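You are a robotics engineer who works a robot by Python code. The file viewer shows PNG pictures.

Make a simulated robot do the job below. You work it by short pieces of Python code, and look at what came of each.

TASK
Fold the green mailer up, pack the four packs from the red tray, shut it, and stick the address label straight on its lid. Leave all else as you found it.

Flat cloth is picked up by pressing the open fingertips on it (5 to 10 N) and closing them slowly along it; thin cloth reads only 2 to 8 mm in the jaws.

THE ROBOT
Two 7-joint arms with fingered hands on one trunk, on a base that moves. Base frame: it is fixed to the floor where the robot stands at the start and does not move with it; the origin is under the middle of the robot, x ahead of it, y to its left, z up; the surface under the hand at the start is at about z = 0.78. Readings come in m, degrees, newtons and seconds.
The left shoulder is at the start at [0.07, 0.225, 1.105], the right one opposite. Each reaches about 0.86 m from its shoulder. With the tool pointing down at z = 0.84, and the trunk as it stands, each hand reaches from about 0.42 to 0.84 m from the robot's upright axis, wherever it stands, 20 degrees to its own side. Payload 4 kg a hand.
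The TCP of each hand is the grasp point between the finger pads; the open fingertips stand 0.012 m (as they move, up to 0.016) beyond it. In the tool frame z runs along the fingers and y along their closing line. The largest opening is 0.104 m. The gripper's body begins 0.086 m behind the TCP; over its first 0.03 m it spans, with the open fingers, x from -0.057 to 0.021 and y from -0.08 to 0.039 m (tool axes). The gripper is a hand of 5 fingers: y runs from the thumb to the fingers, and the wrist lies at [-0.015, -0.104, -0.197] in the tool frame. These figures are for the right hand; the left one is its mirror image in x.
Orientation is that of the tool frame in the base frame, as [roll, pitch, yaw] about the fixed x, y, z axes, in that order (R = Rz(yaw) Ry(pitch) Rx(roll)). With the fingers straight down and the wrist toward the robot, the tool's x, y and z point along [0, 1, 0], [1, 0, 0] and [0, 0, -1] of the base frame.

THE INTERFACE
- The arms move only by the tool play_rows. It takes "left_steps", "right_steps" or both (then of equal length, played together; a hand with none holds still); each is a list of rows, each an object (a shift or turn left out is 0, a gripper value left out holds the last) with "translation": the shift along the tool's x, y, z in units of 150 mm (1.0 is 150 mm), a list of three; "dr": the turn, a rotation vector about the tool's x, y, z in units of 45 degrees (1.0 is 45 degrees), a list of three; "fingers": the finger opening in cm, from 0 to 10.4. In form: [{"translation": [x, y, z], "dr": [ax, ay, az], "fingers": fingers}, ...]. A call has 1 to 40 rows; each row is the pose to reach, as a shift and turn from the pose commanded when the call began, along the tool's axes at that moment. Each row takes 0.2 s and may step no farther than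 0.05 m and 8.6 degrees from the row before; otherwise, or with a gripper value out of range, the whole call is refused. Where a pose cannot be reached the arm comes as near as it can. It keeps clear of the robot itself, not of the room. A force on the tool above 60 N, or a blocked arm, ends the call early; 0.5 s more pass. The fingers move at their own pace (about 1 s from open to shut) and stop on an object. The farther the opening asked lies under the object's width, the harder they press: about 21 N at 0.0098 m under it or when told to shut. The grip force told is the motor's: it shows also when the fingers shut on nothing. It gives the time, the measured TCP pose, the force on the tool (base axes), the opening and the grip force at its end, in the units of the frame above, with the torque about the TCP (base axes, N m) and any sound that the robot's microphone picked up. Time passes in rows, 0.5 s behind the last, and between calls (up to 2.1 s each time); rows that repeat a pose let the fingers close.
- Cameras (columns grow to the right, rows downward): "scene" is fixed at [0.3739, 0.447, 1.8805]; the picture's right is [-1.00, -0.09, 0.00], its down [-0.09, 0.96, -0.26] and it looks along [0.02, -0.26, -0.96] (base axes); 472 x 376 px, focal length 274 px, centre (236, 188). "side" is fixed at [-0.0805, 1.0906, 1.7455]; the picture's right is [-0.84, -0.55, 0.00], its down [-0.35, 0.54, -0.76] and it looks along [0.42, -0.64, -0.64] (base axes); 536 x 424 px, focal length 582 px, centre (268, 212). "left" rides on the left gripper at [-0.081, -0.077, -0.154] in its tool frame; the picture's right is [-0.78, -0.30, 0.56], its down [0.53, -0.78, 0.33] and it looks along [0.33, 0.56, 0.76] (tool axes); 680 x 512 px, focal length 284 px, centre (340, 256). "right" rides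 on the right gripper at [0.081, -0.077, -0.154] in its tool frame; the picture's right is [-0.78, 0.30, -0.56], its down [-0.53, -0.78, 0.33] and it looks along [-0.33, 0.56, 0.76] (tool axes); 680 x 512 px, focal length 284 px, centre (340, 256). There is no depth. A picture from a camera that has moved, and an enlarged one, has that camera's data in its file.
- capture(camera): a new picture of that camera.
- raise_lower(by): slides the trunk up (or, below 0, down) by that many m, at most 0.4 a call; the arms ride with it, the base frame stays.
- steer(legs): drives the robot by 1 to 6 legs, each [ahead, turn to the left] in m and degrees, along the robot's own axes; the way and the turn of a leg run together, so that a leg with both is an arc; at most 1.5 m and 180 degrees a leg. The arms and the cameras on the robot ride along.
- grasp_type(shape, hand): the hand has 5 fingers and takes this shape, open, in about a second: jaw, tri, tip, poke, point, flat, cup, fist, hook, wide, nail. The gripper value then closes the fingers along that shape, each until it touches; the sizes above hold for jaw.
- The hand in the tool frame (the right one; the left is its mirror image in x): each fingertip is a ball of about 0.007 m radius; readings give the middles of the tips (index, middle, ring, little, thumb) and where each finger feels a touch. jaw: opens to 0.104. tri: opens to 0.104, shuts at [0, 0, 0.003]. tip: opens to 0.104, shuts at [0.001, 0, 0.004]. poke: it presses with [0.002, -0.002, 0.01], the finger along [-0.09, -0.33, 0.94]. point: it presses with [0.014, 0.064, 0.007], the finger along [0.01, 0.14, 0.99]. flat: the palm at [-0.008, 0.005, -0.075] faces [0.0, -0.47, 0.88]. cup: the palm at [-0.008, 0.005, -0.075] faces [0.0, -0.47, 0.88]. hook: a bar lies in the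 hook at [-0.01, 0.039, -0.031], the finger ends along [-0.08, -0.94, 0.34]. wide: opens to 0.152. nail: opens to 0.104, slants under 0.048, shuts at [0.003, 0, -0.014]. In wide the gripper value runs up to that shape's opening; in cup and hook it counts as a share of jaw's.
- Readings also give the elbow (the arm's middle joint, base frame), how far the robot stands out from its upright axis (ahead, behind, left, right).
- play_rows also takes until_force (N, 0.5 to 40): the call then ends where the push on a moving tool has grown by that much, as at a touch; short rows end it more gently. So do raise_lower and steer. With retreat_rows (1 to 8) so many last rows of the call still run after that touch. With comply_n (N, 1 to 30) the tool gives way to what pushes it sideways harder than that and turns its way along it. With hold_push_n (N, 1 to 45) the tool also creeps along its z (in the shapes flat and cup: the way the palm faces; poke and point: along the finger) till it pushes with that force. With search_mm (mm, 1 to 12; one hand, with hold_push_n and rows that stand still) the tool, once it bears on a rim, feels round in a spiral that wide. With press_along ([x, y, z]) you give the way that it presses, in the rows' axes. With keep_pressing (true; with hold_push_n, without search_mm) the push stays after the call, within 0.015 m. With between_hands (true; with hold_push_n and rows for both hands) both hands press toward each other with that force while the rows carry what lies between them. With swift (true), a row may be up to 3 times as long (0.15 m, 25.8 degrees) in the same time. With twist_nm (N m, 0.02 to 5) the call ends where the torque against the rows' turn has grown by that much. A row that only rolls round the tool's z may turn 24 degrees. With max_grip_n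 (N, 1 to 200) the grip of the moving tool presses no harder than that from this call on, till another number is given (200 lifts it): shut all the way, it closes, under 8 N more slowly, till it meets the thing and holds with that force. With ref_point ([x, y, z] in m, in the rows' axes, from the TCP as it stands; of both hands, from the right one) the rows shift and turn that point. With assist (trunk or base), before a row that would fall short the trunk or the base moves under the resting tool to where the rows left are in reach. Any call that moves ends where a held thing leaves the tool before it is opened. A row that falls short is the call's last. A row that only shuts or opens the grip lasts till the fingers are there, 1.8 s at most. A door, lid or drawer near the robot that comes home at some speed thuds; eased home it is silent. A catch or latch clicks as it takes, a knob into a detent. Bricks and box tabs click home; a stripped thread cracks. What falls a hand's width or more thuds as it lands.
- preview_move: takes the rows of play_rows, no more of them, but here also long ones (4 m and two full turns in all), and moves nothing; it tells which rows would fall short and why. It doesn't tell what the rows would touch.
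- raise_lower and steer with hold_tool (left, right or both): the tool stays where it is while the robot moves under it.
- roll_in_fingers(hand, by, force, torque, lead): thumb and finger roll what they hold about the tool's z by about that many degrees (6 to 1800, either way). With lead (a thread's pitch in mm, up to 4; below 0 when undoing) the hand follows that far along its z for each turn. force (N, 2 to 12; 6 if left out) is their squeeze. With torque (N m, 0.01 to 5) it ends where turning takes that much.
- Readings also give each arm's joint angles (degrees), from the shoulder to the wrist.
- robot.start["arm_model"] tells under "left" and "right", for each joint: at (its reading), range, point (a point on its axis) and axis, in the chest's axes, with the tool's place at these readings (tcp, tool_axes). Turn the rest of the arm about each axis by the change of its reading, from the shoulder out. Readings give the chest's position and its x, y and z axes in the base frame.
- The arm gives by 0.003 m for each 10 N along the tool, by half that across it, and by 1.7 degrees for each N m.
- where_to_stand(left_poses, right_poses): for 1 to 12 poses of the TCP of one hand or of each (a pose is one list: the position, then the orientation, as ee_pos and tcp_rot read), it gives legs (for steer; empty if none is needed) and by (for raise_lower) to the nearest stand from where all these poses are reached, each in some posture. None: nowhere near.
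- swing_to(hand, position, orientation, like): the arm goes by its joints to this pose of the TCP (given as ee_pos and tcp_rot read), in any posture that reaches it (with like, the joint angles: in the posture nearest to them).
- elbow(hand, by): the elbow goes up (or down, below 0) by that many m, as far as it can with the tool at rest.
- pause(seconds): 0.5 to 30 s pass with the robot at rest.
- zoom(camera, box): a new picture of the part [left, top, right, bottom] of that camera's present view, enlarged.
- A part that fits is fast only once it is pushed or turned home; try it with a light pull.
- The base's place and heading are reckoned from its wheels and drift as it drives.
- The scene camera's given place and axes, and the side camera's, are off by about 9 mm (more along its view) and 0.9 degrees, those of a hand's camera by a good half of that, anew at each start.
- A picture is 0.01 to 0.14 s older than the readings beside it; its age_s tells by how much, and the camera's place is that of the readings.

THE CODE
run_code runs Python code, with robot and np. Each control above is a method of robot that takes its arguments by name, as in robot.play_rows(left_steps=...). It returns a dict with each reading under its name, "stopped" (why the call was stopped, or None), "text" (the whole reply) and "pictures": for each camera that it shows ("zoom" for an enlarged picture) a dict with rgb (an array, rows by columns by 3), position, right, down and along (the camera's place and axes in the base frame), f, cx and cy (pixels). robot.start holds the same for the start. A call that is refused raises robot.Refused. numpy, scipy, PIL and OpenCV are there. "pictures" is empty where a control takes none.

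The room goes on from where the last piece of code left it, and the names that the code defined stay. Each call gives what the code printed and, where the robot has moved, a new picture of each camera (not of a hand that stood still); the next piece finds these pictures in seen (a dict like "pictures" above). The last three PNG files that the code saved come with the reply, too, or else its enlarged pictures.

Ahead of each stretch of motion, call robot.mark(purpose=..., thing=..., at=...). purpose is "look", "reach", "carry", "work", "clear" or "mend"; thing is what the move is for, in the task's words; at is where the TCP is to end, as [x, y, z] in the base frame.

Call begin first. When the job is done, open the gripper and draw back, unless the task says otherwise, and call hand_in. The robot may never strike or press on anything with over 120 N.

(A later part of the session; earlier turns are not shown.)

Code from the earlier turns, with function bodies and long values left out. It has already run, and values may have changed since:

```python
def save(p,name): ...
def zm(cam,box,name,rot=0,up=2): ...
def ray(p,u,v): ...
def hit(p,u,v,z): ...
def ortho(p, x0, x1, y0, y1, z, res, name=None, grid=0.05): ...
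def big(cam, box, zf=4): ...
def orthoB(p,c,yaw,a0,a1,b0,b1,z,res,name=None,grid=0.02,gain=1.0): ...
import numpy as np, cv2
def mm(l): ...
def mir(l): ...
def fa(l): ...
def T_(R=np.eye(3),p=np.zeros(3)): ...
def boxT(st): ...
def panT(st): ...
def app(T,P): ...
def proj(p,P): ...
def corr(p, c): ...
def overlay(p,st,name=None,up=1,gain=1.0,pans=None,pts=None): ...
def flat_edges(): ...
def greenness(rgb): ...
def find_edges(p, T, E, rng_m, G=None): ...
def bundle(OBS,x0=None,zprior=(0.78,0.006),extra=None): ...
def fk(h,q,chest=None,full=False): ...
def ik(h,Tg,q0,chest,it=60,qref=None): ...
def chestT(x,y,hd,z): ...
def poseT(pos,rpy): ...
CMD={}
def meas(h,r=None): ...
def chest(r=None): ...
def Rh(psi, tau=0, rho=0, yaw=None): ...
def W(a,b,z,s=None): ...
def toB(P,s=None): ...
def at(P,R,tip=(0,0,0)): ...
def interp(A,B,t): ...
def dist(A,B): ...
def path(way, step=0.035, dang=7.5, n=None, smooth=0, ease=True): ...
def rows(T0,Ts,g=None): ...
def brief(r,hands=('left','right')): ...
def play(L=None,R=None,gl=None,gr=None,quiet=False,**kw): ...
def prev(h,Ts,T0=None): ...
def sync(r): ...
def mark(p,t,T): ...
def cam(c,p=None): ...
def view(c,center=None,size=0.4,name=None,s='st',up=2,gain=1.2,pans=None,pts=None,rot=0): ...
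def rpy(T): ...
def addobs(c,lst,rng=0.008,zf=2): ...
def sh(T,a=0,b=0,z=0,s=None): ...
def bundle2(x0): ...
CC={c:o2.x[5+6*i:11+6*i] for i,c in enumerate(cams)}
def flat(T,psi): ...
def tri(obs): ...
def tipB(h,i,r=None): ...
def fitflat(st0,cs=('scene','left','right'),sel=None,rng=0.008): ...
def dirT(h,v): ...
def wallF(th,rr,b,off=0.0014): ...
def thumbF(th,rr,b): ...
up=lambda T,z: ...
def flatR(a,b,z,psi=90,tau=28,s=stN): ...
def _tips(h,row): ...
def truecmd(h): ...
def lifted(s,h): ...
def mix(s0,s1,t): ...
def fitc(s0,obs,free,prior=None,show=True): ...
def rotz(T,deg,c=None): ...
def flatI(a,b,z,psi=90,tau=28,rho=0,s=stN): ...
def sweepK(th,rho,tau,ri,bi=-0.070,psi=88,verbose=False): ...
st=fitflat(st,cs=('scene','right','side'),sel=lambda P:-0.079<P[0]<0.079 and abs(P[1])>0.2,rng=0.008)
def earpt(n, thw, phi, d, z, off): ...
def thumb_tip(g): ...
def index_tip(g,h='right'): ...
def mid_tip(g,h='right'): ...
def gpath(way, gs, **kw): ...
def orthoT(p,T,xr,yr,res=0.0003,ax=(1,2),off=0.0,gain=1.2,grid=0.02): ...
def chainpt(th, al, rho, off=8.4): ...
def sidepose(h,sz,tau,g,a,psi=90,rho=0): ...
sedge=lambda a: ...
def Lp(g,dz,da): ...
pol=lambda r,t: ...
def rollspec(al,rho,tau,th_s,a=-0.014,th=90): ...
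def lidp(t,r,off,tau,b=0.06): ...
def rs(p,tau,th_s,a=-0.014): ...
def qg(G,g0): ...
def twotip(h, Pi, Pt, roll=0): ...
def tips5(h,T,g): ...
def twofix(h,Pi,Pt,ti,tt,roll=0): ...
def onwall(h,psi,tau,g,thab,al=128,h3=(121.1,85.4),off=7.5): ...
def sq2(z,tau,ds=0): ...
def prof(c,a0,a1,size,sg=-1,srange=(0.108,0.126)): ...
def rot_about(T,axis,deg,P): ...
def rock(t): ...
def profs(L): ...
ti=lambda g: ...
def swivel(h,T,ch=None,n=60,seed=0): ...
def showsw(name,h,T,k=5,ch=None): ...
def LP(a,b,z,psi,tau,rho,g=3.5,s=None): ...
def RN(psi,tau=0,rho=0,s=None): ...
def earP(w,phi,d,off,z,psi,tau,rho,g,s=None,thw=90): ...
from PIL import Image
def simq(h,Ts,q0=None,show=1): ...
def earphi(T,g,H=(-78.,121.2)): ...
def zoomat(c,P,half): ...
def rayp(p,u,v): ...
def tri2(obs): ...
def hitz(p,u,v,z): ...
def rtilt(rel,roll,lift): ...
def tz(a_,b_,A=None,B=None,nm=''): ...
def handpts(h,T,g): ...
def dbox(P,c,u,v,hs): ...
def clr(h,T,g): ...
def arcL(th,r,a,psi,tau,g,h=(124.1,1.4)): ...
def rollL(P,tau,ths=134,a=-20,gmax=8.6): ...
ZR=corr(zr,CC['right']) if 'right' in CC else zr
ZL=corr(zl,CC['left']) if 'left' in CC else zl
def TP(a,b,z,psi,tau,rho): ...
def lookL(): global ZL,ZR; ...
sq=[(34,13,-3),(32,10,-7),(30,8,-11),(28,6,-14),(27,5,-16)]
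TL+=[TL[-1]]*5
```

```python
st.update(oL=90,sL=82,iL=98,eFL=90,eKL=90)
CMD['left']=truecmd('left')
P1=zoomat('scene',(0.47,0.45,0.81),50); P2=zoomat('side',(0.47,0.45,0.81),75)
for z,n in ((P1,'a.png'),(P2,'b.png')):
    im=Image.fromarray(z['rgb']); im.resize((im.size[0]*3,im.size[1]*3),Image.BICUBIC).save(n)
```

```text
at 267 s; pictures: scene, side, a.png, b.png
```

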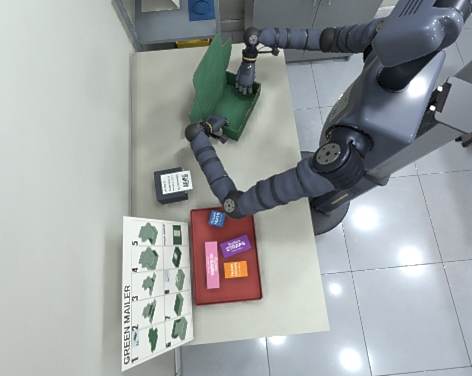

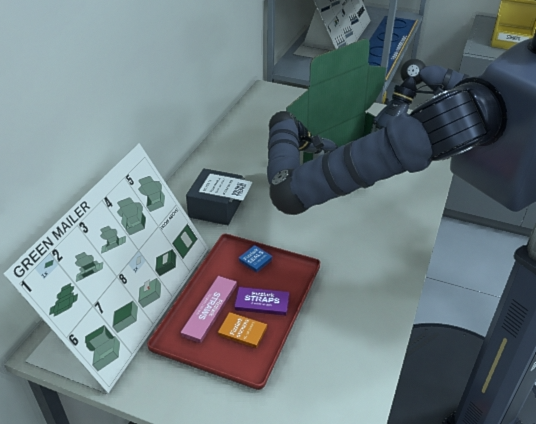

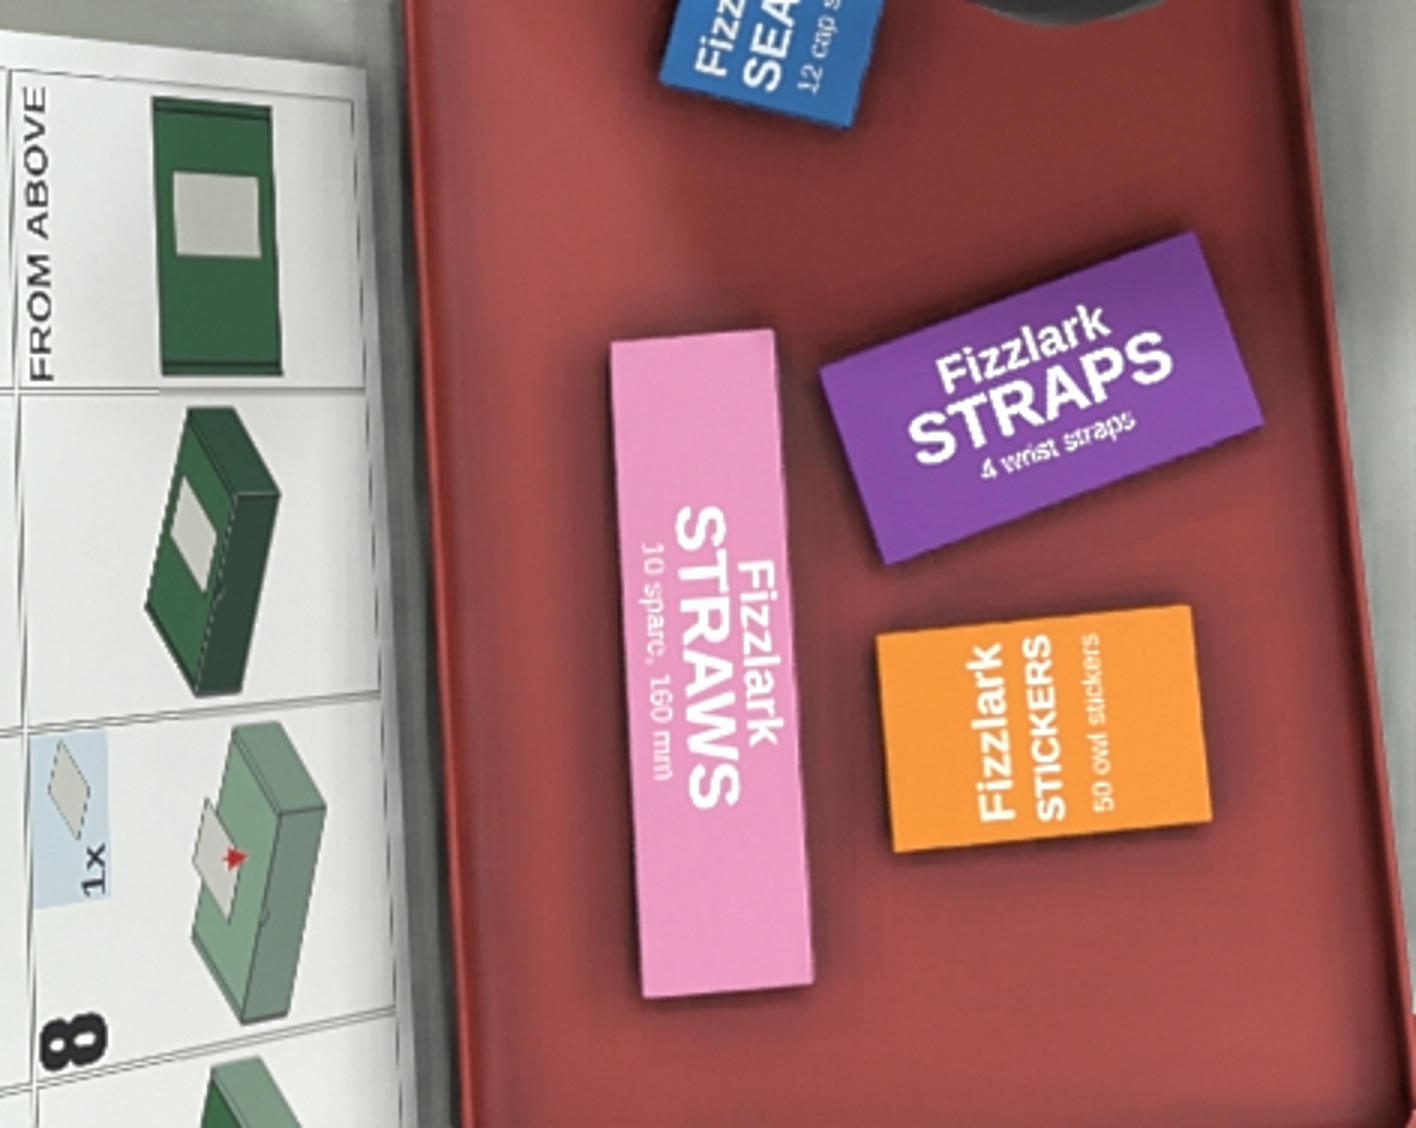

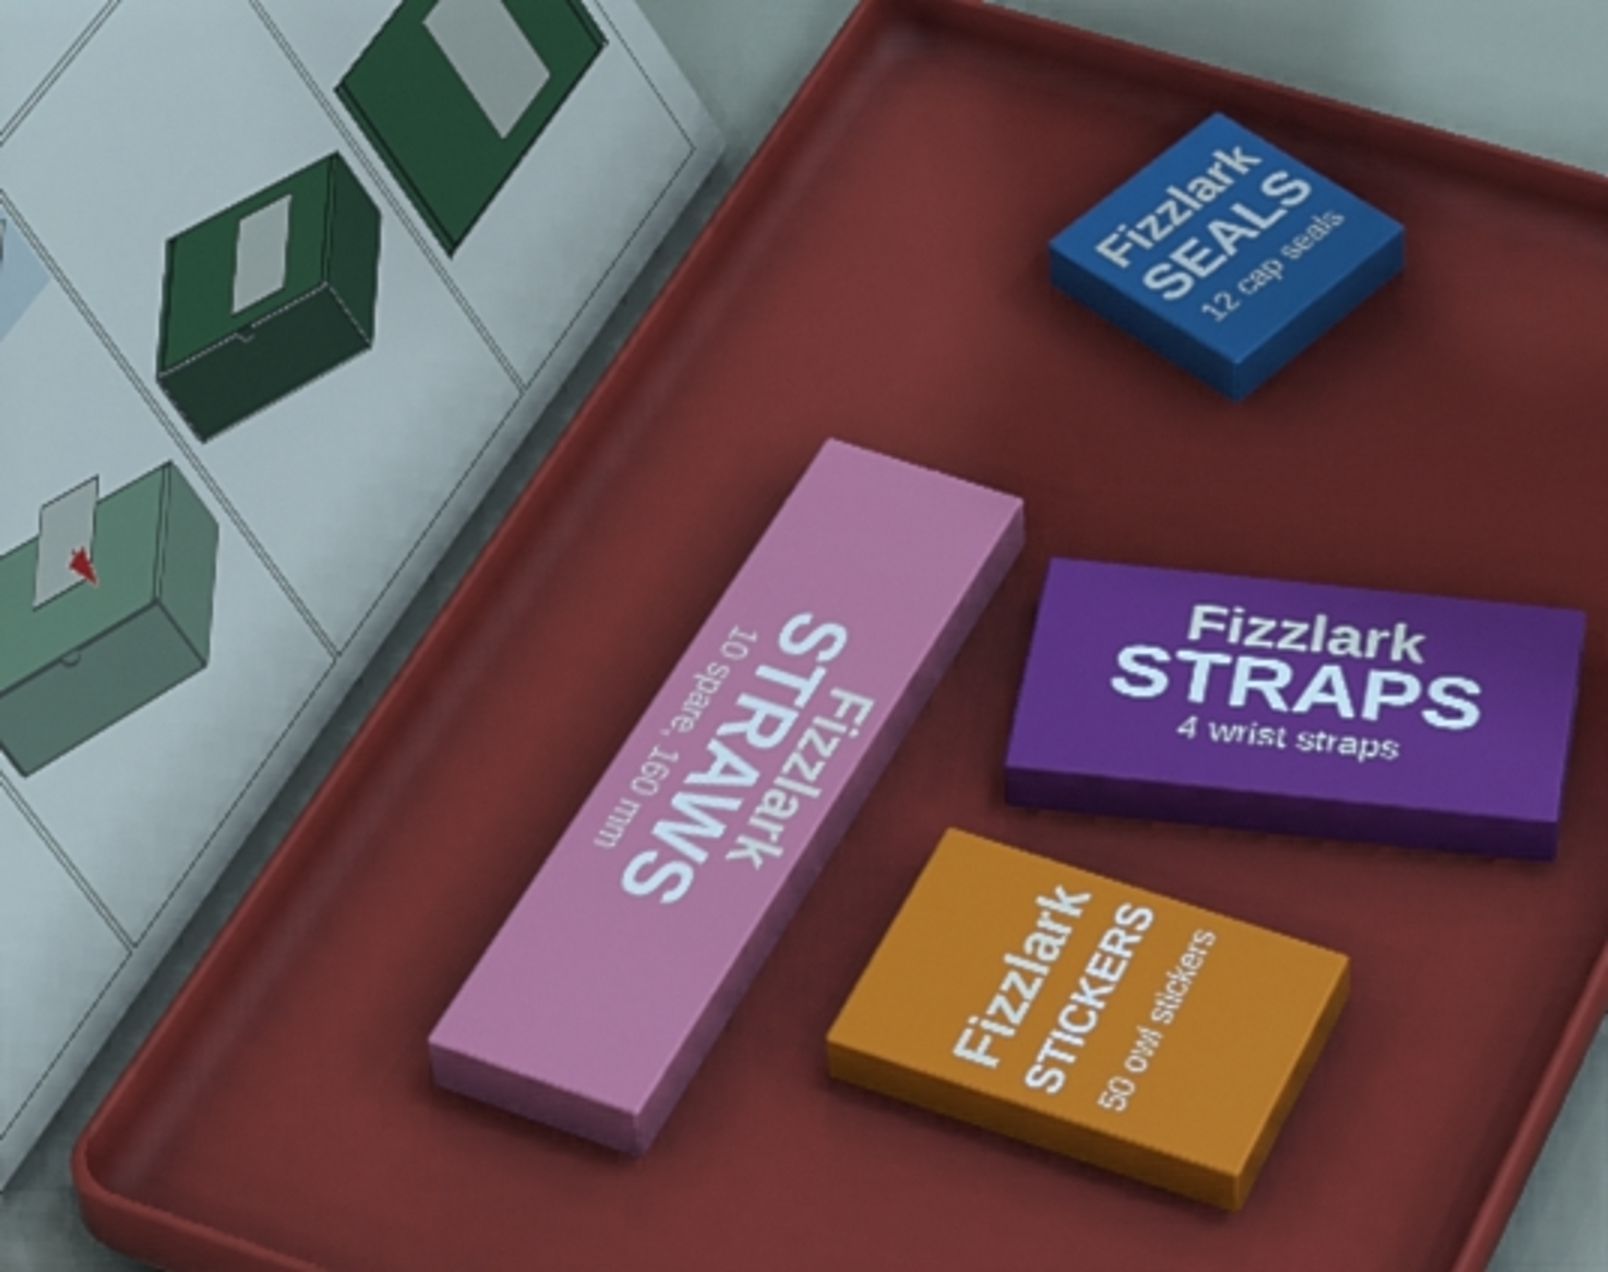

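```python
def t3(a_,b_): return tri2([(P1,a_[0]/3,a_[1]/3),(P2,b_[0]/3,b_[1]/3)])
PK={}
data={'pink':([(611,343),(773,329),(813,982),(643,997)],[(831,438),(1023,498),(637,1116),(430,1041)],(637,1157)),
'purple':([(821,371),(1195,231),(1265,424),(888,566)],[(1051,557),(1586,610),(1558,822),(1006,767)],(1554,860)),
'orange':([(877,635),(1189,604),(1212,820),(895,852)],[(951,828),(1349,958),(1241,1177),(828,1039)],(1238,1213))}
for k,(A,B,bot) in data.items():
    C=[]
    for a_,b_ in zip(A,B):
        P,e=t3(a_,b_); C.append(P); print(k,np.round(P,4),e)
    C=np.array(C); PK[k]=C
    o,d=rayp(P2,bot[0]/3,bot[1]/3); t=((C[2]-o)[:2]@d[:2])/(d[:2]@d[:2]); print('  bottom z',(o+t*d)[2])
for a_,b_ in [((661,80),(1050,243)),((848,128),(1239,364))]:
    P,e=t3(a_,b_); print('blue',np.round(P,4),e)
zb=P[2]
PK['blue']=np.array([hitz(P2,u/3,v/3,zb) for u,v in [(1217,113),(1404,229),(1239,364),(1050,243)]])
o,d=rayp(P2,1238/3,403/3); t=((PK['blue'][2]-o)[:2]@d[:2])/(d[:2]@d[:2]); print('  bottom z',(o+t*d)[2])
PKS={}
for k,C in PK.items():
    e1=(C[0]-C[1]+C[3]-C[2])/2; e2=(C[3]-C[0]+C[2]-C[1])/2
    y1=np.degrees(np.arctan2(e1[1],e1[0])); y2=np.degrees(np.arctan2(e2[1],e2[0]))-90
    PKS[k]=dict(c=C.mean(0),L1=np.linalg.norm(e1),L2=np.linalg.norm(e2),yaw=(y1*np.linalg.norm(e1)+y2*np.linalg.norm(e2))/(np.linalg.norm(e1)+np.linalg.norm(e2)))
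    print(k,np.round(C.mean(0),4),round(np.linalg.norm(e1),4),round(np.linalg.norm(e2),4),round(y1,1),round(y2,1))
# tray rim
for a_,b_ in [((465,1100),None),((405,10),None),((1300,10),None),((1410,1050),None)]:
    print('rim',np.round(hitz(P1,a_[0]/3,a_[1]/3,0.797),3))
for b_ in [(880,0),(1600,185),(85,1165),(1600,980)]:
    print('rim side',np.round(hitz(P2,b_[0]/3,b_[1]/3,0.797),3))
```

```text
pink [0.507 0.394 0.798] [0.8 0.8]
pink [0.463 0.386 0.798] [0.9 0.9]
pink [0.433 0.552 0.796] [1.3 1.3]
pink [0.477 0.56  0.796] [1. 1.]
  bottom z 0.7841309606263722
purple [0.449 0.396 0.798] [1. 1.]
purple [0.351 0.347 0.797] [0.6 0.6]
purple [0.327 0.397 0.796] [0.4 0.4]
purple [0.425 0.445 0.796] [1. 1.]
  bottom z 0.784536787502506
orange [0.426 0.463 0.795] [0.7 0.7]
orange [0.343 0.446 0.794] [0.7 0.7]
orange [0.332 0.501 0.794] [0.5 0.5]
orange [0.415 0.518 0.795] [0.8 0.8]
  bottom z 0.7833754163632115
blue [0.503 0.321 0.798] [0.8 0.8]
blue [0.449 0.328 0.797] [0.2 0.2]
  bottom z 0.7855401517148707
pink [0.47  0.473 0.797] 0.0444 0.1694 10.5 10.3
purple [0.388 0.396 0.797] 0.1096 0.055 26.1 25.8
orange [0.379 0.482 0.795] 0.0846 0.0558 11.4 11.5
blue [0.473 0.298 0.797] 0.055 0.0541 -8.2 -7.6
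rim [0.519 0.59  0.797]
rim [0.576 0.308 0.797]
rim [0.327 0.283 0.797]
rim [0.275 0.552 0.797]
rim side [0.581 0.278 0.797]
rim side [0.414 0.24  0.797]
rim side [0.513 0.619 0.797]
rim side [0.299 0.427 0.797]
at 267 s; pictures: none, as the robot has not moved
```

```python
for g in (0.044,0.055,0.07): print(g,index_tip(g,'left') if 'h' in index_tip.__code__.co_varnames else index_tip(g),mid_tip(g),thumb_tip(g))
def RW(psi,tau=0,rho=0): return Rh(psi,tau,rho,yaw=0)
def pickT(k,dz=0.0,off=0.005):
    p=PKS[k]; psi={'pink':p['yaw'],'purple':p['yaw']-90,'orange':p['yaw']-90,'blue':p['yaw']-90}[k]
    R=RW(psi,0,-5); c=p['c'].copy(); c[2]=0.7975+dz
    x=R[:,0].copy(); x[2]=0; x/=np.linalg.norm(x)
    return at(c-x*off,R)
PLACE={'purple':(5,-42,0,-90),'orange':(10,38,0,-90),'pink':(10,0,12.5,0),'blue':(10,0,25,-90)}
def placeT(k,dz=0.0,off=0.005):
    a,b,z,psi=PLACE[k]; R=Rh(psi,0,-5); c=W(a/1000,b/1000,(2.7+z+13.5)/1000+dz)
    x=R[:,0].copy(); x[2]=0; x/=np.linalg.norm(x)
    return at(c-x*off,R)
for k in ('purple','orange','pink','blue'):
    showsw(k+' pick','left',pickT(k),k=5); showsw(k+' place','left',placeT(k),k=5)
```

```text
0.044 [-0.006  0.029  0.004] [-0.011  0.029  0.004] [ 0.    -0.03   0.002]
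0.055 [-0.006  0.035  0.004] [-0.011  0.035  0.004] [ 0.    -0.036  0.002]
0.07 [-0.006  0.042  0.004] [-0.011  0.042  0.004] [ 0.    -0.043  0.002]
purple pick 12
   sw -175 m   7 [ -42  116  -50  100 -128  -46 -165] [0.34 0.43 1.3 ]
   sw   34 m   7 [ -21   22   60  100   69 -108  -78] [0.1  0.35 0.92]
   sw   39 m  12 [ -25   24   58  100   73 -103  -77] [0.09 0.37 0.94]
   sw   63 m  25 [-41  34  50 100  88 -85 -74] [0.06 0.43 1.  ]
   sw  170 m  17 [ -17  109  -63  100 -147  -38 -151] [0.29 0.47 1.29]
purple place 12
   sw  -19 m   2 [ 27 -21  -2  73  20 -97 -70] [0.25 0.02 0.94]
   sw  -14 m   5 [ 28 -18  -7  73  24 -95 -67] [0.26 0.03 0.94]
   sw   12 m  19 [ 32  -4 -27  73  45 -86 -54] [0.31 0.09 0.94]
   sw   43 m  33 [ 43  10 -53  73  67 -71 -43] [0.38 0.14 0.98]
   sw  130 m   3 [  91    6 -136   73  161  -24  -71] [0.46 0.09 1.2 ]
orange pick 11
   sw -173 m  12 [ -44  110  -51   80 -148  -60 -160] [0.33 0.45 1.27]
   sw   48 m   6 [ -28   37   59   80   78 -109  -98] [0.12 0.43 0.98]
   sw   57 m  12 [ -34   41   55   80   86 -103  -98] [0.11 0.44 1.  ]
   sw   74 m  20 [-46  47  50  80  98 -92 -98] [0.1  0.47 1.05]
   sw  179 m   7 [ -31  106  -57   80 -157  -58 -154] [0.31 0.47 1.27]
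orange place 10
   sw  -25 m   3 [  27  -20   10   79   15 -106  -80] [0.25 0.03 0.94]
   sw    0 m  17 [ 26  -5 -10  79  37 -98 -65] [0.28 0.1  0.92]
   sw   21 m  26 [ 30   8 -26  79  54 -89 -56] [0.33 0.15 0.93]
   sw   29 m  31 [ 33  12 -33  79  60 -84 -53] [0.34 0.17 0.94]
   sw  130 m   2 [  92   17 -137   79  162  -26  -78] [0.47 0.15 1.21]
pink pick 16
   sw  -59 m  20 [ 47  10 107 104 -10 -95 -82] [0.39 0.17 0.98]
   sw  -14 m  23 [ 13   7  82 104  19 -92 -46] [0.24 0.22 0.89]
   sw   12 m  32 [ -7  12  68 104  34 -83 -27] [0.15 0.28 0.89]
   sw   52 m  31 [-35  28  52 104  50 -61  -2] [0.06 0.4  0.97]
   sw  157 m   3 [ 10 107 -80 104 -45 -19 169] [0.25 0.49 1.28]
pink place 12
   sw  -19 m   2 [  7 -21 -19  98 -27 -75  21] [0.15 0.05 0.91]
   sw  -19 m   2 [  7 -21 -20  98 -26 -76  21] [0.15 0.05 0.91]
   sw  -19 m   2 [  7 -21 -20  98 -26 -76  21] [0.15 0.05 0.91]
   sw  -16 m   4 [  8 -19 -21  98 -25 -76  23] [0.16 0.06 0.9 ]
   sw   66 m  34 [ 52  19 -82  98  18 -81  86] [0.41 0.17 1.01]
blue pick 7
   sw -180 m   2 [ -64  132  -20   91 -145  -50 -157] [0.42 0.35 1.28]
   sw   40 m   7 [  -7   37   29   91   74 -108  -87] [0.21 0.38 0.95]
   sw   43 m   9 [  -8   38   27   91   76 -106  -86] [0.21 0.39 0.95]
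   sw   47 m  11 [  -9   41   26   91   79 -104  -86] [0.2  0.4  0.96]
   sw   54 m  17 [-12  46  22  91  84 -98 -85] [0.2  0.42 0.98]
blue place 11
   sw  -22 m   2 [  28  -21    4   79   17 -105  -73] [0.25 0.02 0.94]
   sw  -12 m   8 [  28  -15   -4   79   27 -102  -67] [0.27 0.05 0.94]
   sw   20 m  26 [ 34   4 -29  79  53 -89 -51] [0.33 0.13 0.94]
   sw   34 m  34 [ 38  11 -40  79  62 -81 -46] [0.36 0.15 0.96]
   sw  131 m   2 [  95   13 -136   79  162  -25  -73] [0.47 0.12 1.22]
at 267 s; pictures: none, as the robot has not moved
```

```python
Lm=meas('left'); Rm=meas('right'); CMD['right']=truecmd('right')
def RP(a,b,z,psi,tau,rho,g): return at(W(a/1000,b/1000,z/1000),Rh(psi,tau,rho),index_tip(g/100,'right'))
print(index_tip(0.04,'right'))
pre=pickT('purple',0.045)
wayL=[up(Lm,0.003),TP(-15,118,60,-90,4,-11),TP(-22,122,128,-88,3,-6),interp(TP(-22,122,135,-88,3,-6),up(pre,0.06),0.75),pre]
TL,GL=gpath(wayL,[3.6,4,4,6.6,6.8],smooth=1,step=0.04)
TL=[interp(CMD['left'],wayL[0],0.6),wayL[0]]+TL; GL=[2.4,3.6]+list(GL)
wayR=[up(Rm,0.003),TP(-30,-119,60,93,-2,4),TP(-28,-124,128,88,2,2),RP(60,-228,172,58,18,0,5)]
TR,GR=gpath(wayR,[3.6,4,4,5],smooth=1)
TR=[interp(CMD['right'],wayR[0],0.6),wayR[0]]+TR; GR=[2.4,3.6]+list(GR)
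GL=qg(GL,0); GR=qg(GR,0)
print(len(TL),len(TR))
for T,g in list(zip(TL,GL))[:10]: print('L',round(g,1),np.array(tips5('left',T,g))[[0,2,4]].tolist(),clr('left',T,g))
print([clr('left',T,g) for T,g in list(zip(TL,GL))[10:]])
for T,g in zip(TR,GR): print('R',round(g,1),np.array(tips5('right',T,g))[[0,3,4]].tolist())
print(prev('left',TL)); print(prev('right',TR))
```

```text
[0.006 0.027 0.004]
18 11
L 2.4 [[-23, 96, 9], [10, 95, 5], [-17, 134, 5]] [108, 107, 285, -1]
L 3.6 [[-20, 89, 18], [13, 88, 16], [-14, 140, 13]] [116, 115, 287, 7]
L 3.6 [[-21, 91, 39], [13, 90, 37], [-15, 142, 35]] [133, 133, 293, 29]
L 4.0 [[-23, 92, 77], [10, 91, 75], [-18, 147, 73]] [164, 169, 305, 67]
L 4.0 [[-28, 98, 110], [5, 98, 110], [-24, 153, 107]] [175, 182, 313, 101]
L 4.0 [[-46, 130, 117], [-12, 133, 117], [-45, 185, 114]] [159, 171, 289, 108]
L 4.5 [[-62, 160, 124], [-29, 165, 124], [-66, 220, 121]] [150, 168, 270, 115]
L 4.5 [[-79, 193, 125], [-46, 200, 126], [-86, 253, 123]] [145, 167, 252, 117]
L 5.1 [[-96, 224, 125], [-63, 232, 126], [-108, 289, 123]] [135, 153, 239, 117]
L 5.1 [[-113, 258, 125], [-81, 268, 125], [-128, 322, 123]] [124, 147, 231, 117]
[[119, 142, 225, 117], [113, 136, 214, 116], [112, 130, 195, 110], [123, 133, 177, 105], [144, 146, 165, 99], [167, 163, 156, 81], [196, 188, 156, 63], [213, 204, 160, 54]]
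R 2.4 [[-40, -102, 5], [10, -95, 17], [-30, -140, 7]]
R 3.6 [[-40, -95, 12], [10, -88, 24], [-29, -145, 14]]
R 3.6 [[-39, -95, 29], [11, -88, 43], [-29, -145, 32]]
R 4.0 [[-37, -93, 62], [12, -89, 76], [-29, -148, 64]]
R 4.0 [[-35, -95, 95], [14, -93, 110], [-29, -150, 95]]
R 4.0 [[-25, -110, 120], [25, -112, 135], [-23, -165, 118]]
R 4.0 [[-8, -133, 138], [40, -142, 154], [-12, -188, 133]]
R 4.5 [[11, -158, 147], [58, -173, 164], [0, -217, 138]]
R 4.5 [[30, -186, 157], [74, -207, 174], [13, -243, 144]]
R 4.9 [[49, -213, 167], [91, -238, 184], [25, -270, 150]]
R 4.9 [[59, -228, 172], [99, -257, 189], [32, -283, 153]]
every row is in reach
left fingertips at the last pose, as now bent (base frame): [[0.381, 0.385, 0.841], [0.399, 0.387, 0.839], [0.413, 0.396, 0.841], [0.428, 0.402, 0.851], [0.377, 0.407, 0.839]]
every row is in reach
right fingertips at the last pose, as now bent (base frame): [[0.431, -0.439, 0.947], [0.442, -0.453, 0.946], [0.451, -0.466, 0.948], [0.465, -0.474, 0.964], [0.421, -0.454, 0.941]]
at 267 s; pictures: scene, side
```

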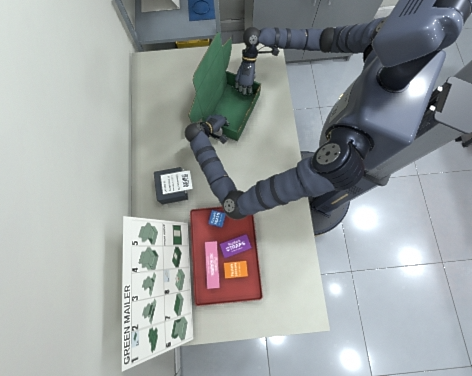

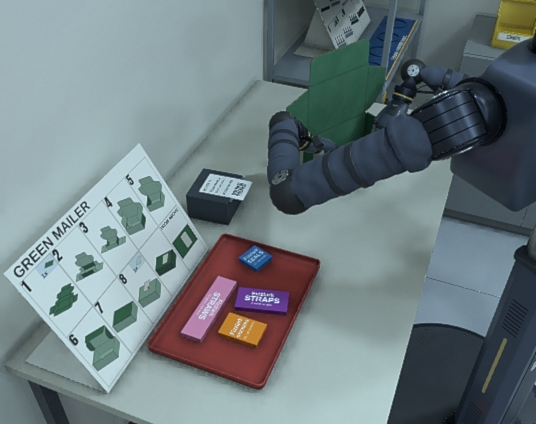

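```python
wayR[-1]=RP(42,-232,172,58,18,0,5)
TR,GR=gpath(wayR,[3.6,4,4,5],smooth=1)
TR=[up(Rm,0.0005),up(Rm,0.002),up(Rm,0.005)]+TR; GR=qg([0,2.4,3.6]+list(GR),0)
TL=[up(Lm,0.0),up(Lm,0.002),up(Lm,0.005)]+TL[2:]; GL=[0,2.4,3.6]+list(GL[2:])
mark('reach','purple STRAPS pack (after letting go of the mailer)',TL[-1])
r=play(L=TL,R=TR,gl=GL,gr=GR,max_grip_n=12)
def packov(p,name,upf=2,keys=None,extra=None):
    from PIL import ImageDraw
    im=Image.fromarray(np.clip(p['rgb']*1.3,0,255).astype(np.uint8)); im=im.resize((im.size[0]*upf,im.size[1]*upf),Image.BICUBIC); d=ImageDraw.Draw(im)
    for k in keys or PK:
        uv=[tuple(np.ravel(proj(p,P))[:2]*upf) for P in PK[k]]; d.line(uv+uv[:1],fill=(0,255,0))
    im.save(name)
pl=cam('left'); packov(pl,'a.png')
view('scene',center=W(0,0,0.05),size=0.45,name='b.png')
```

```text
t=270.9 stopped=None
 l B=[-250.5  529.4   60.5] F_B=[ 1.  -0.4 -0.4] gap=0.0645 gf=0.0 q=[64, 116, -110, 105, 147, -40, -98] err=3.9mm 0.2deg
 r B=[  30.  -263.7  165.7] F_B=[ 0.1 -1.   0.4] gap=0.0483 gf=0.0 q=[26, 43, -9, 93, 89, -76, -49] err=1.7mm 0.2deg
  | left joints allow a turn about the tool's z of: [140.0, -80.0]
  | right joints allow a turn about the tool's z of: [120.0, -140.0]
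  | stops so far: 1, the hardest at 61 N
at 271 s; pictures: scene, right, left, side, a.png, b.png
```

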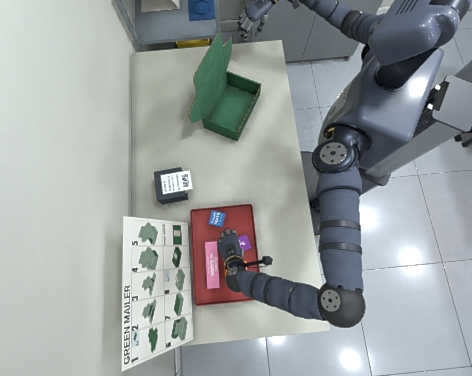

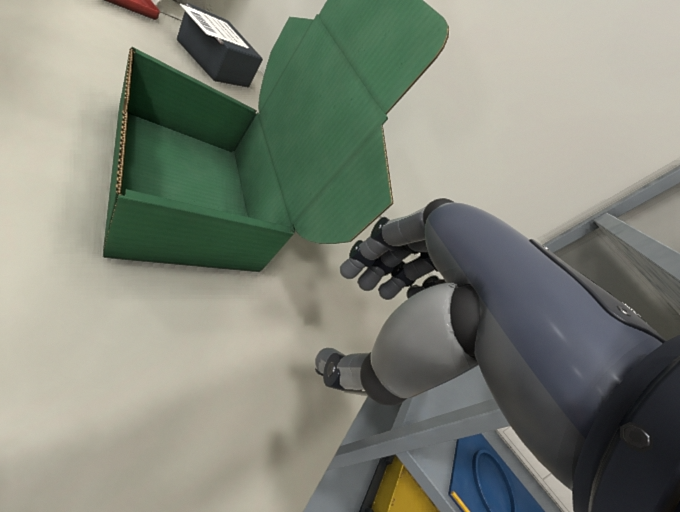

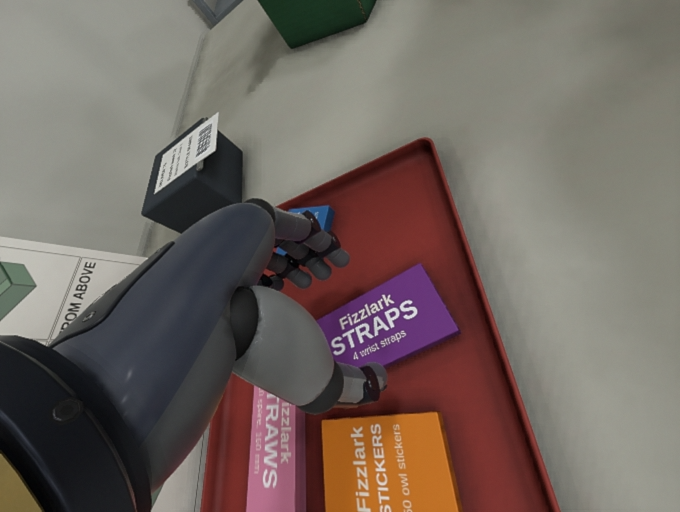

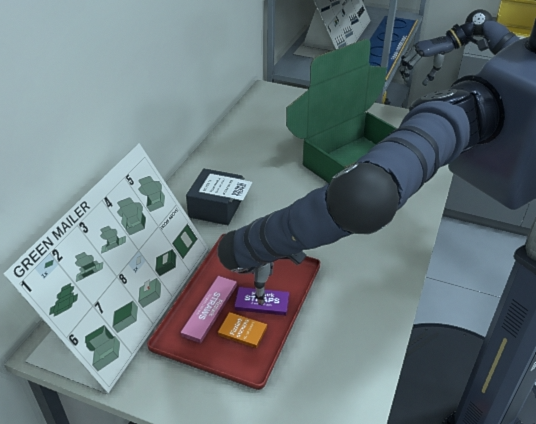

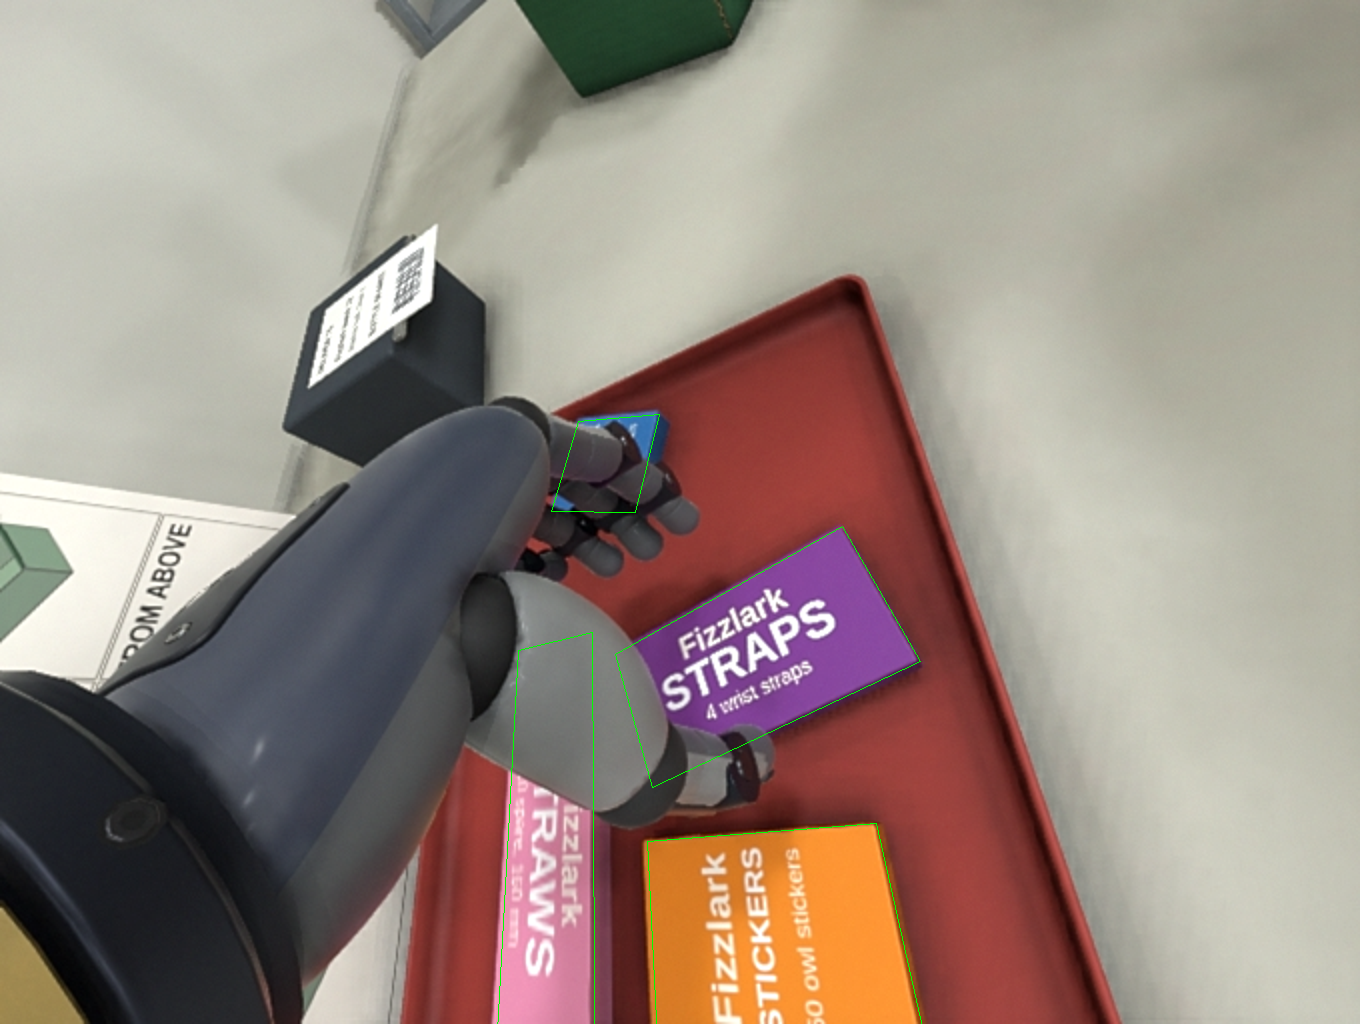

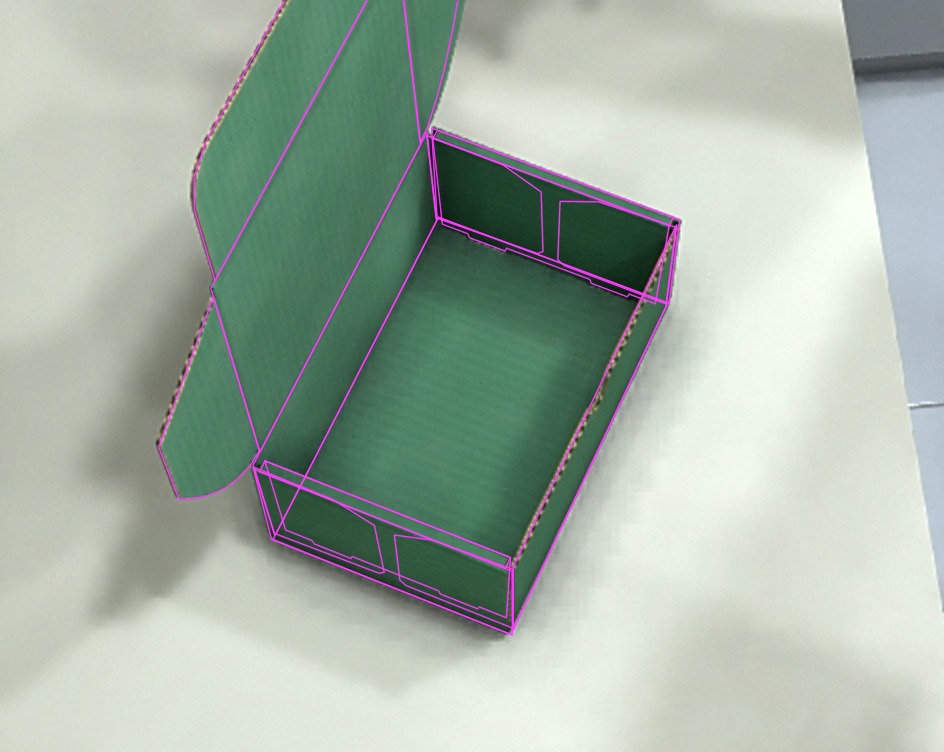

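```python
print((meas('left')[:3,3]-CMD['left'][:3,3])*1000)
def pick_carry(k,gopen,gshut,hz=0.108):
    Tp=pickT(k); Tq=placeT(k); a,b,z,psi=PLACE[k]
    over=up(Tq,hz-z/1000-0.008)
    dn=path([CMD['left'],Tp],step=0.022)
    via=sh(up(over,0.012),a=-0.035,b=0.17-b/1000) if psi==-90 else sh(up(over,0.012),a=-0.03,b=0.15)
    via[:3,:3]=interp(Tp,Tq,0.8)[:3,:3]
    lift=up(Tp,0.075)
    car=path([Tp,up(Tp,0.03),interp(lift,via,0.12),via,over],step=0.04,smooth=1)
    Ts=dn+[Tp]*2+car; G=[gopen]*len(dn)+[gshut]*(2+len(car))
    return Ts,G,len(dn)+2
Ts,G,n0=pick_carry('purple',7.0,4.3)
for T in Ts[n0:]: print(np.round(toB(T[:3,3])*1000).tolist(),clr('left',T,5.5))
print(prev('left',Ts))
```

```text
[ 1.817 -2.794 -2.   ]
[-253.0, 531.0, 38.0] [220, 209, 156, 29]
[-242.0, 513.0, 68.0] [198, 190, 156, 59]
[-226.0, 487.0, 87.0] [171, 167, 155, 78]
[-207.0, 455.0, 94.0] [141, 142, 156, 85]
[-188.0, 423.0, 101.0] [117, 126, 166, 92]
[-169.0, 392.0, 106.0] [102, 120, 184, 97]
[-149.0, 359.0, 109.0] [101, 124, 203, 100]
[-130.0, 327.0, 113.0] [106, 129, 214, 104]
[-111.0, 295.0, 116.0] [111, 135, 227, 107]
[-91.0, 263.0, 119.0] [124, 141, 236, 110]
[-74.0, 230.0, 121.0] [137, 159, 253, 112]
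[-60.0, 195.0, 122.0] [145, 166, 276, 113]
[-45.0, 161.0, 124.0] [162, 177, 302, 115]
[-30.0, 126.0, 125.0] [185, 195, 330, 116]
[-22.0, 90.0, 124.0] [215, 222, 363, 115]
[-16.0, 52.0, 122.0] [247, 251, 396, 113]
[-9.0, 15.0, 119.0] [279, 280, 431, 110]
[-3.0, -22.0, 117.0] [304, 304, 466, 108]
[0.0, -42.0, 116.0] [319, 318, 485, 107]
every row is in reach
left fingertips at the last pose, as now bent (base frame): [[0.431, -0.266, 0.893], [0.447, -0.271, 0.891], [0.462, -0.277, 0.893], [0.478, -0.284, 0.904], [0.461, -0.19, 0.893]]
at 271 s; pictures: scene, side
```

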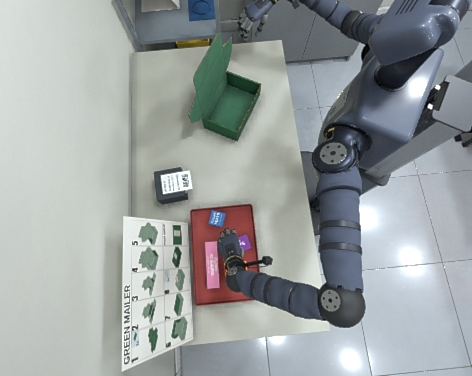

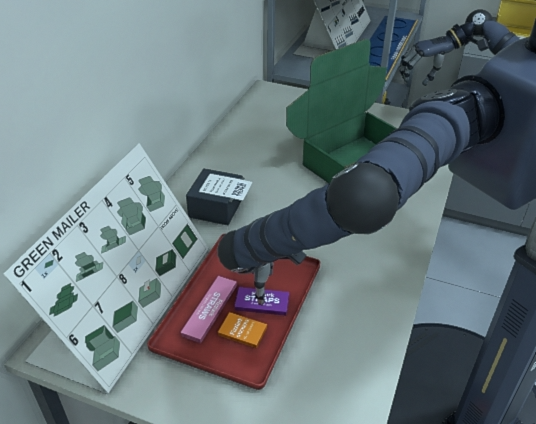

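```python
def pick_carry(k,gopen,gshut,hz=0.108,dP=(0,0,0)):
    Tp=pickT(k); Tp[:3,3]+=np.array(dP); Tq=placeT(k); a,b,z,psi=PLACE[k]
    over=up(Tq,hz-z/1000-0.008)
    dn=path([CMD['left'],up(Tp,0.002)],step=0.022)+[Tp]
    via=sh(up(over,0.012),a=-0.035,b=0.17-b/1000) if psi==-90 else sh(up(over,0.012),a=-0.03,b=0.15)
    via[:3,:3]=interp(Tp,Tq,0.8)[:3,:3]
    lift=up(Tp,0.075)
    car=path([Tp,up(Tp,0.03),interp(lift,via,0.12),via,over],step=0.04,smooth=1)
    car=[up(Tp,0.006)]+car
    return dn,Tp,car
def do_pick(k,name,gopen,gshut,**kw):
    dn,Tp,car=pick_carry(k,gopen,gshut,**kw)
    mark('reach',name,Tp)
    r=play(L=dn+[Tp]*2,gl=[gopen]*len(dn)+[gshut]*2,max_grip_n=12)
    return r,car
r,car=do_pick('purple','purple STRAPS pack',7.0,4.3)
if 0.048<r['left_finger_gap']<0.060 and r['stopped'] is None:
    mark('carry','purple STRAPS pack',placeT('purple'))
    r=play(L=car)
    view('scene',center=W(0,0,0.07),size=0.45,name='b.png')
```

```text
t=273.0 stopped=None
 l B=[-250.3  529.7   17.2] F_B=[ 1.1 -0.5  3.4] gap=0.0504 gf=11.4 q=[71, 111, -122, 100, 150, -37, -104] err=3.3mm 0.3deg
 r B=[  30.  -264.1  165.6] F_B=[0.5 0.7 0.3] gap=0.0483 gf=0.1 q=[26, 43, -9, 93, 89, -76, -49] err=2.1mm 0.2deg
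  | left_mean force: [-0.02, -0.27, 3.28]
  | left_touch: [[-0.0058, 0.0291, 0.0038], [0.0129, 0.0303, 0.0083], [0.0273, 0.0277, 0.0002], -, [0.0002, -0.0278, 0.002]]
  | right_mean force: [0.2, -0.17, -0.05]
  | left joints allow a turn about the tool's z of: [140.0, -70.0]
  | stops so far: 1, the hardest at 61 N
t=278.1 stopped=None
 l B=[ -1.4 -40.5 114.6] F_B=[ 0.3 -0.1 -0.1] gap=0.0498 gf=12.2 q=[70, 21, -82, 85, 92, -57, -28] err=2.6mm 0.3deg
 r B=[  30.1 -263.8  165.7] F_B=[-1.6 -0.6 -0.5] gap=0.0483 gf=0.2 q=[26, 43, -9, 93, 89, -76, -49] err=1.8mm 0.2deg
  | left_touch: [[-0.0064, 0.0281, 0.0051], [0.0113, 0.0279, 0.0042], [0.0283, 0.028, -0.0001], -, [0.001, -0.0273, 0.003]]
  | left joints allow a turn about the tool's z of: [100.0, -200.0]
  | stops so far: 1, the hardest at 61 N
at 278 s; pictures: scene, left, side, b.png
```

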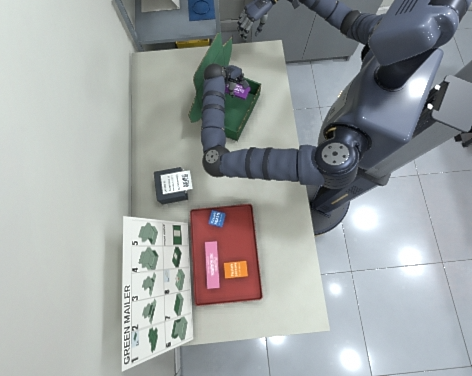

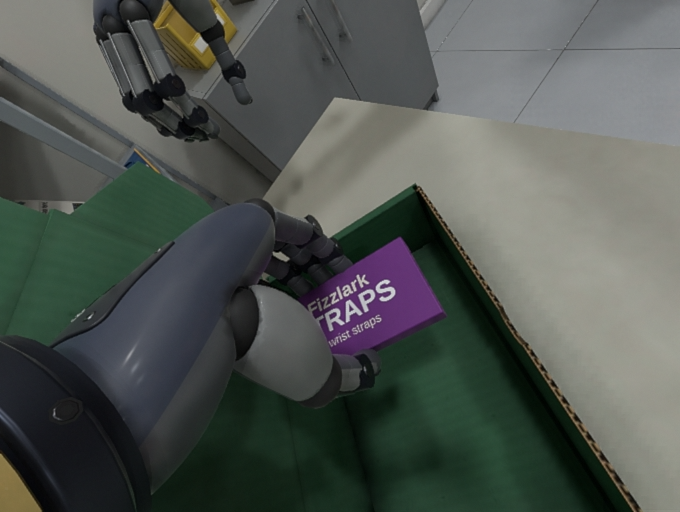

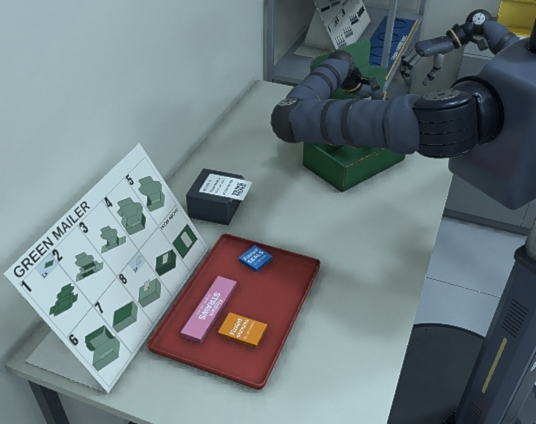

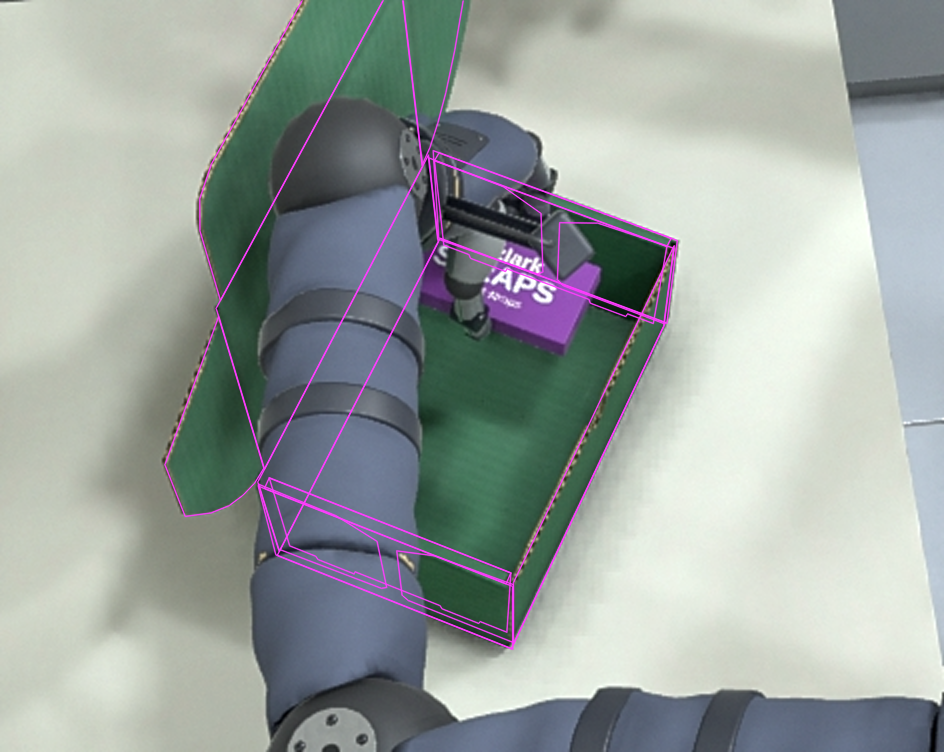

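```python
PLACE.update(purple=(0,-42,0,-90),orange=(4,38,0,-90))
def do_place(k,name,gopen,dz=0.0,**kw):
    Tq=placeT(k,dz)
    dn=path([CMD['left'],up(Tq,0.004)],step=0.03)+[Tq]
    mark('carry',name,Tq)
    return play(L=dn,**kw),Tq
def go_next(Tq,gopen,k,name,g2):
    pre=pickT(k,0.04); z0=toB(Tq[:3,3])[2]; b0=toB(Tq[:3,3])[1]
    top=up(Tq,0.122-z0)
    via=sh(top,a=-0.035,b=0.17-b0); via[:3,:3]=interp(Tq,pre,0.25)[:3,:3]
    mid=interp(via,up(pre,0.05),0.85)
    Ts,G=gpath([Tq,up(Tq,0.07-z0),top,via,mid,pre],[gopen,gopen,gopen,gopen,g2,g2],smooth=1,step=0.042)
    return [Tq]+Ts,qg([gopen]+list(G),0)
r,Tq=do_place('purple','purple STRAPS pack',6.6)
Ts,G=go_next(Tq,6.6,'orange','orange STICKERS pack',7.0)
for T,g in zip(Ts,G): print(np.round(toB(T[:3,3])*1000).tolist(),g,clr('left',T,g))
print(prev('left',Ts))
view('scene',center=W(0,0,0.05),size=0.45,name='b.png')
```

```text
t=279.6 stopped=None
 l B=[ -5.7 -43.4  15.3] F_B=[-1.  -0.8  1.5] gap=0.0499 gf=12.2 q=[61, 18, -84, 77, 90, -50, -37] err=1.8mm 0.3deg
 r B=[  29.8 -263.9  165.7] F_B=[0.8 0.1 0.8] gap=0.0483 gf=0.1 q=[26, 43, -9, 93, 89, -76, -49] err=1.9mm 0.2deg
  | left_touch: [[-0.0066, 0.0273, 0.0043], [0.0121, 0.0293, 0.0066], [0.0281, 0.0285, -0.0007], -, [0.0009, -0.0272, 0.0025]]
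  | left joints allow a turn about the tool's z of: [70.0, -180.0]
  | stops so far: 1, the hardest at 61 N
[-5.0, -42.0, 16.0] 6.6 [265, 264, 457, 7]
[-5.0, -42.0, 39.0] 6.6 [275, 274, 463, 30]
[-5.0, -42.0, 80.0] 6.6 [297, 296, 475, 71]
[-7.0, -30.0, 112.0] 6.6 [307, 307, 473, 103]
[-13.0, 9.0, 122.0] 6.6 [283, 286, 438, 113]
[-20.0, 50.0, 122.0] 6.6 [246, 251, 400, 113]
[-27.0, 90.0, 122.0] 6.6 [210, 218, 362, 113]
[-37.0, 130.0, 122.0] 6.6 [178, 190, 327, 113]
[-53.0, 168.0, 121.0] 6.6 [154, 172, 295, 112]
[-68.0, 206.0, 120.0] 6.6 [139, 162, 267, 111]
[-84.0, 244.0, 119.0] 6.6 [132, 155, 243, 110]
[-102.0, 281.0, 118.0] 6.6 [125, 145, 225, 109]
[-122.0, 316.0, 117.0] 6.6 [116, 140, 213, 108]
[-143.0, 352.0, 116.0] 6.6 [111, 134, 199, 107]
[-163.0, 388.0, 115.0] 6.6 [107, 129, 191, 106]
[-183.0, 424.0, 114.0] 6.6 [117, 130, 182, 105]
[-203.0, 460.0, 112.0] 6.6 [138, 142, 169, 103]
[-223.0, 495.0, 106.0] 6.947238945731979 [165, 163, 165, 97]
[-243.0, 531.0, 101.0] 6.947238945731979 [198, 191, 171, 92]
[-263.0, 566.0, 94.0] 6.947238945731979 [233, 222, 185, 85]
[-279.0, 595.0, 70.0] 6.947238945731979 [263, 251, 196, 61]
[-289.0, 611.0, 57.0] 6.947238945731979 [281, 268, 205, 49]
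every row is in reach
left fingertips at the last pose, as now bent (base frame): [[0.374, 0.447, 0.834], [0.391, 0.451, 0.833], [0.408, 0.454, 0.835], [0.422, 0.46, 0.846], [0.368, 0.513, 0.834]]
at 280 s; pictures: scene, left, side, b.png
```

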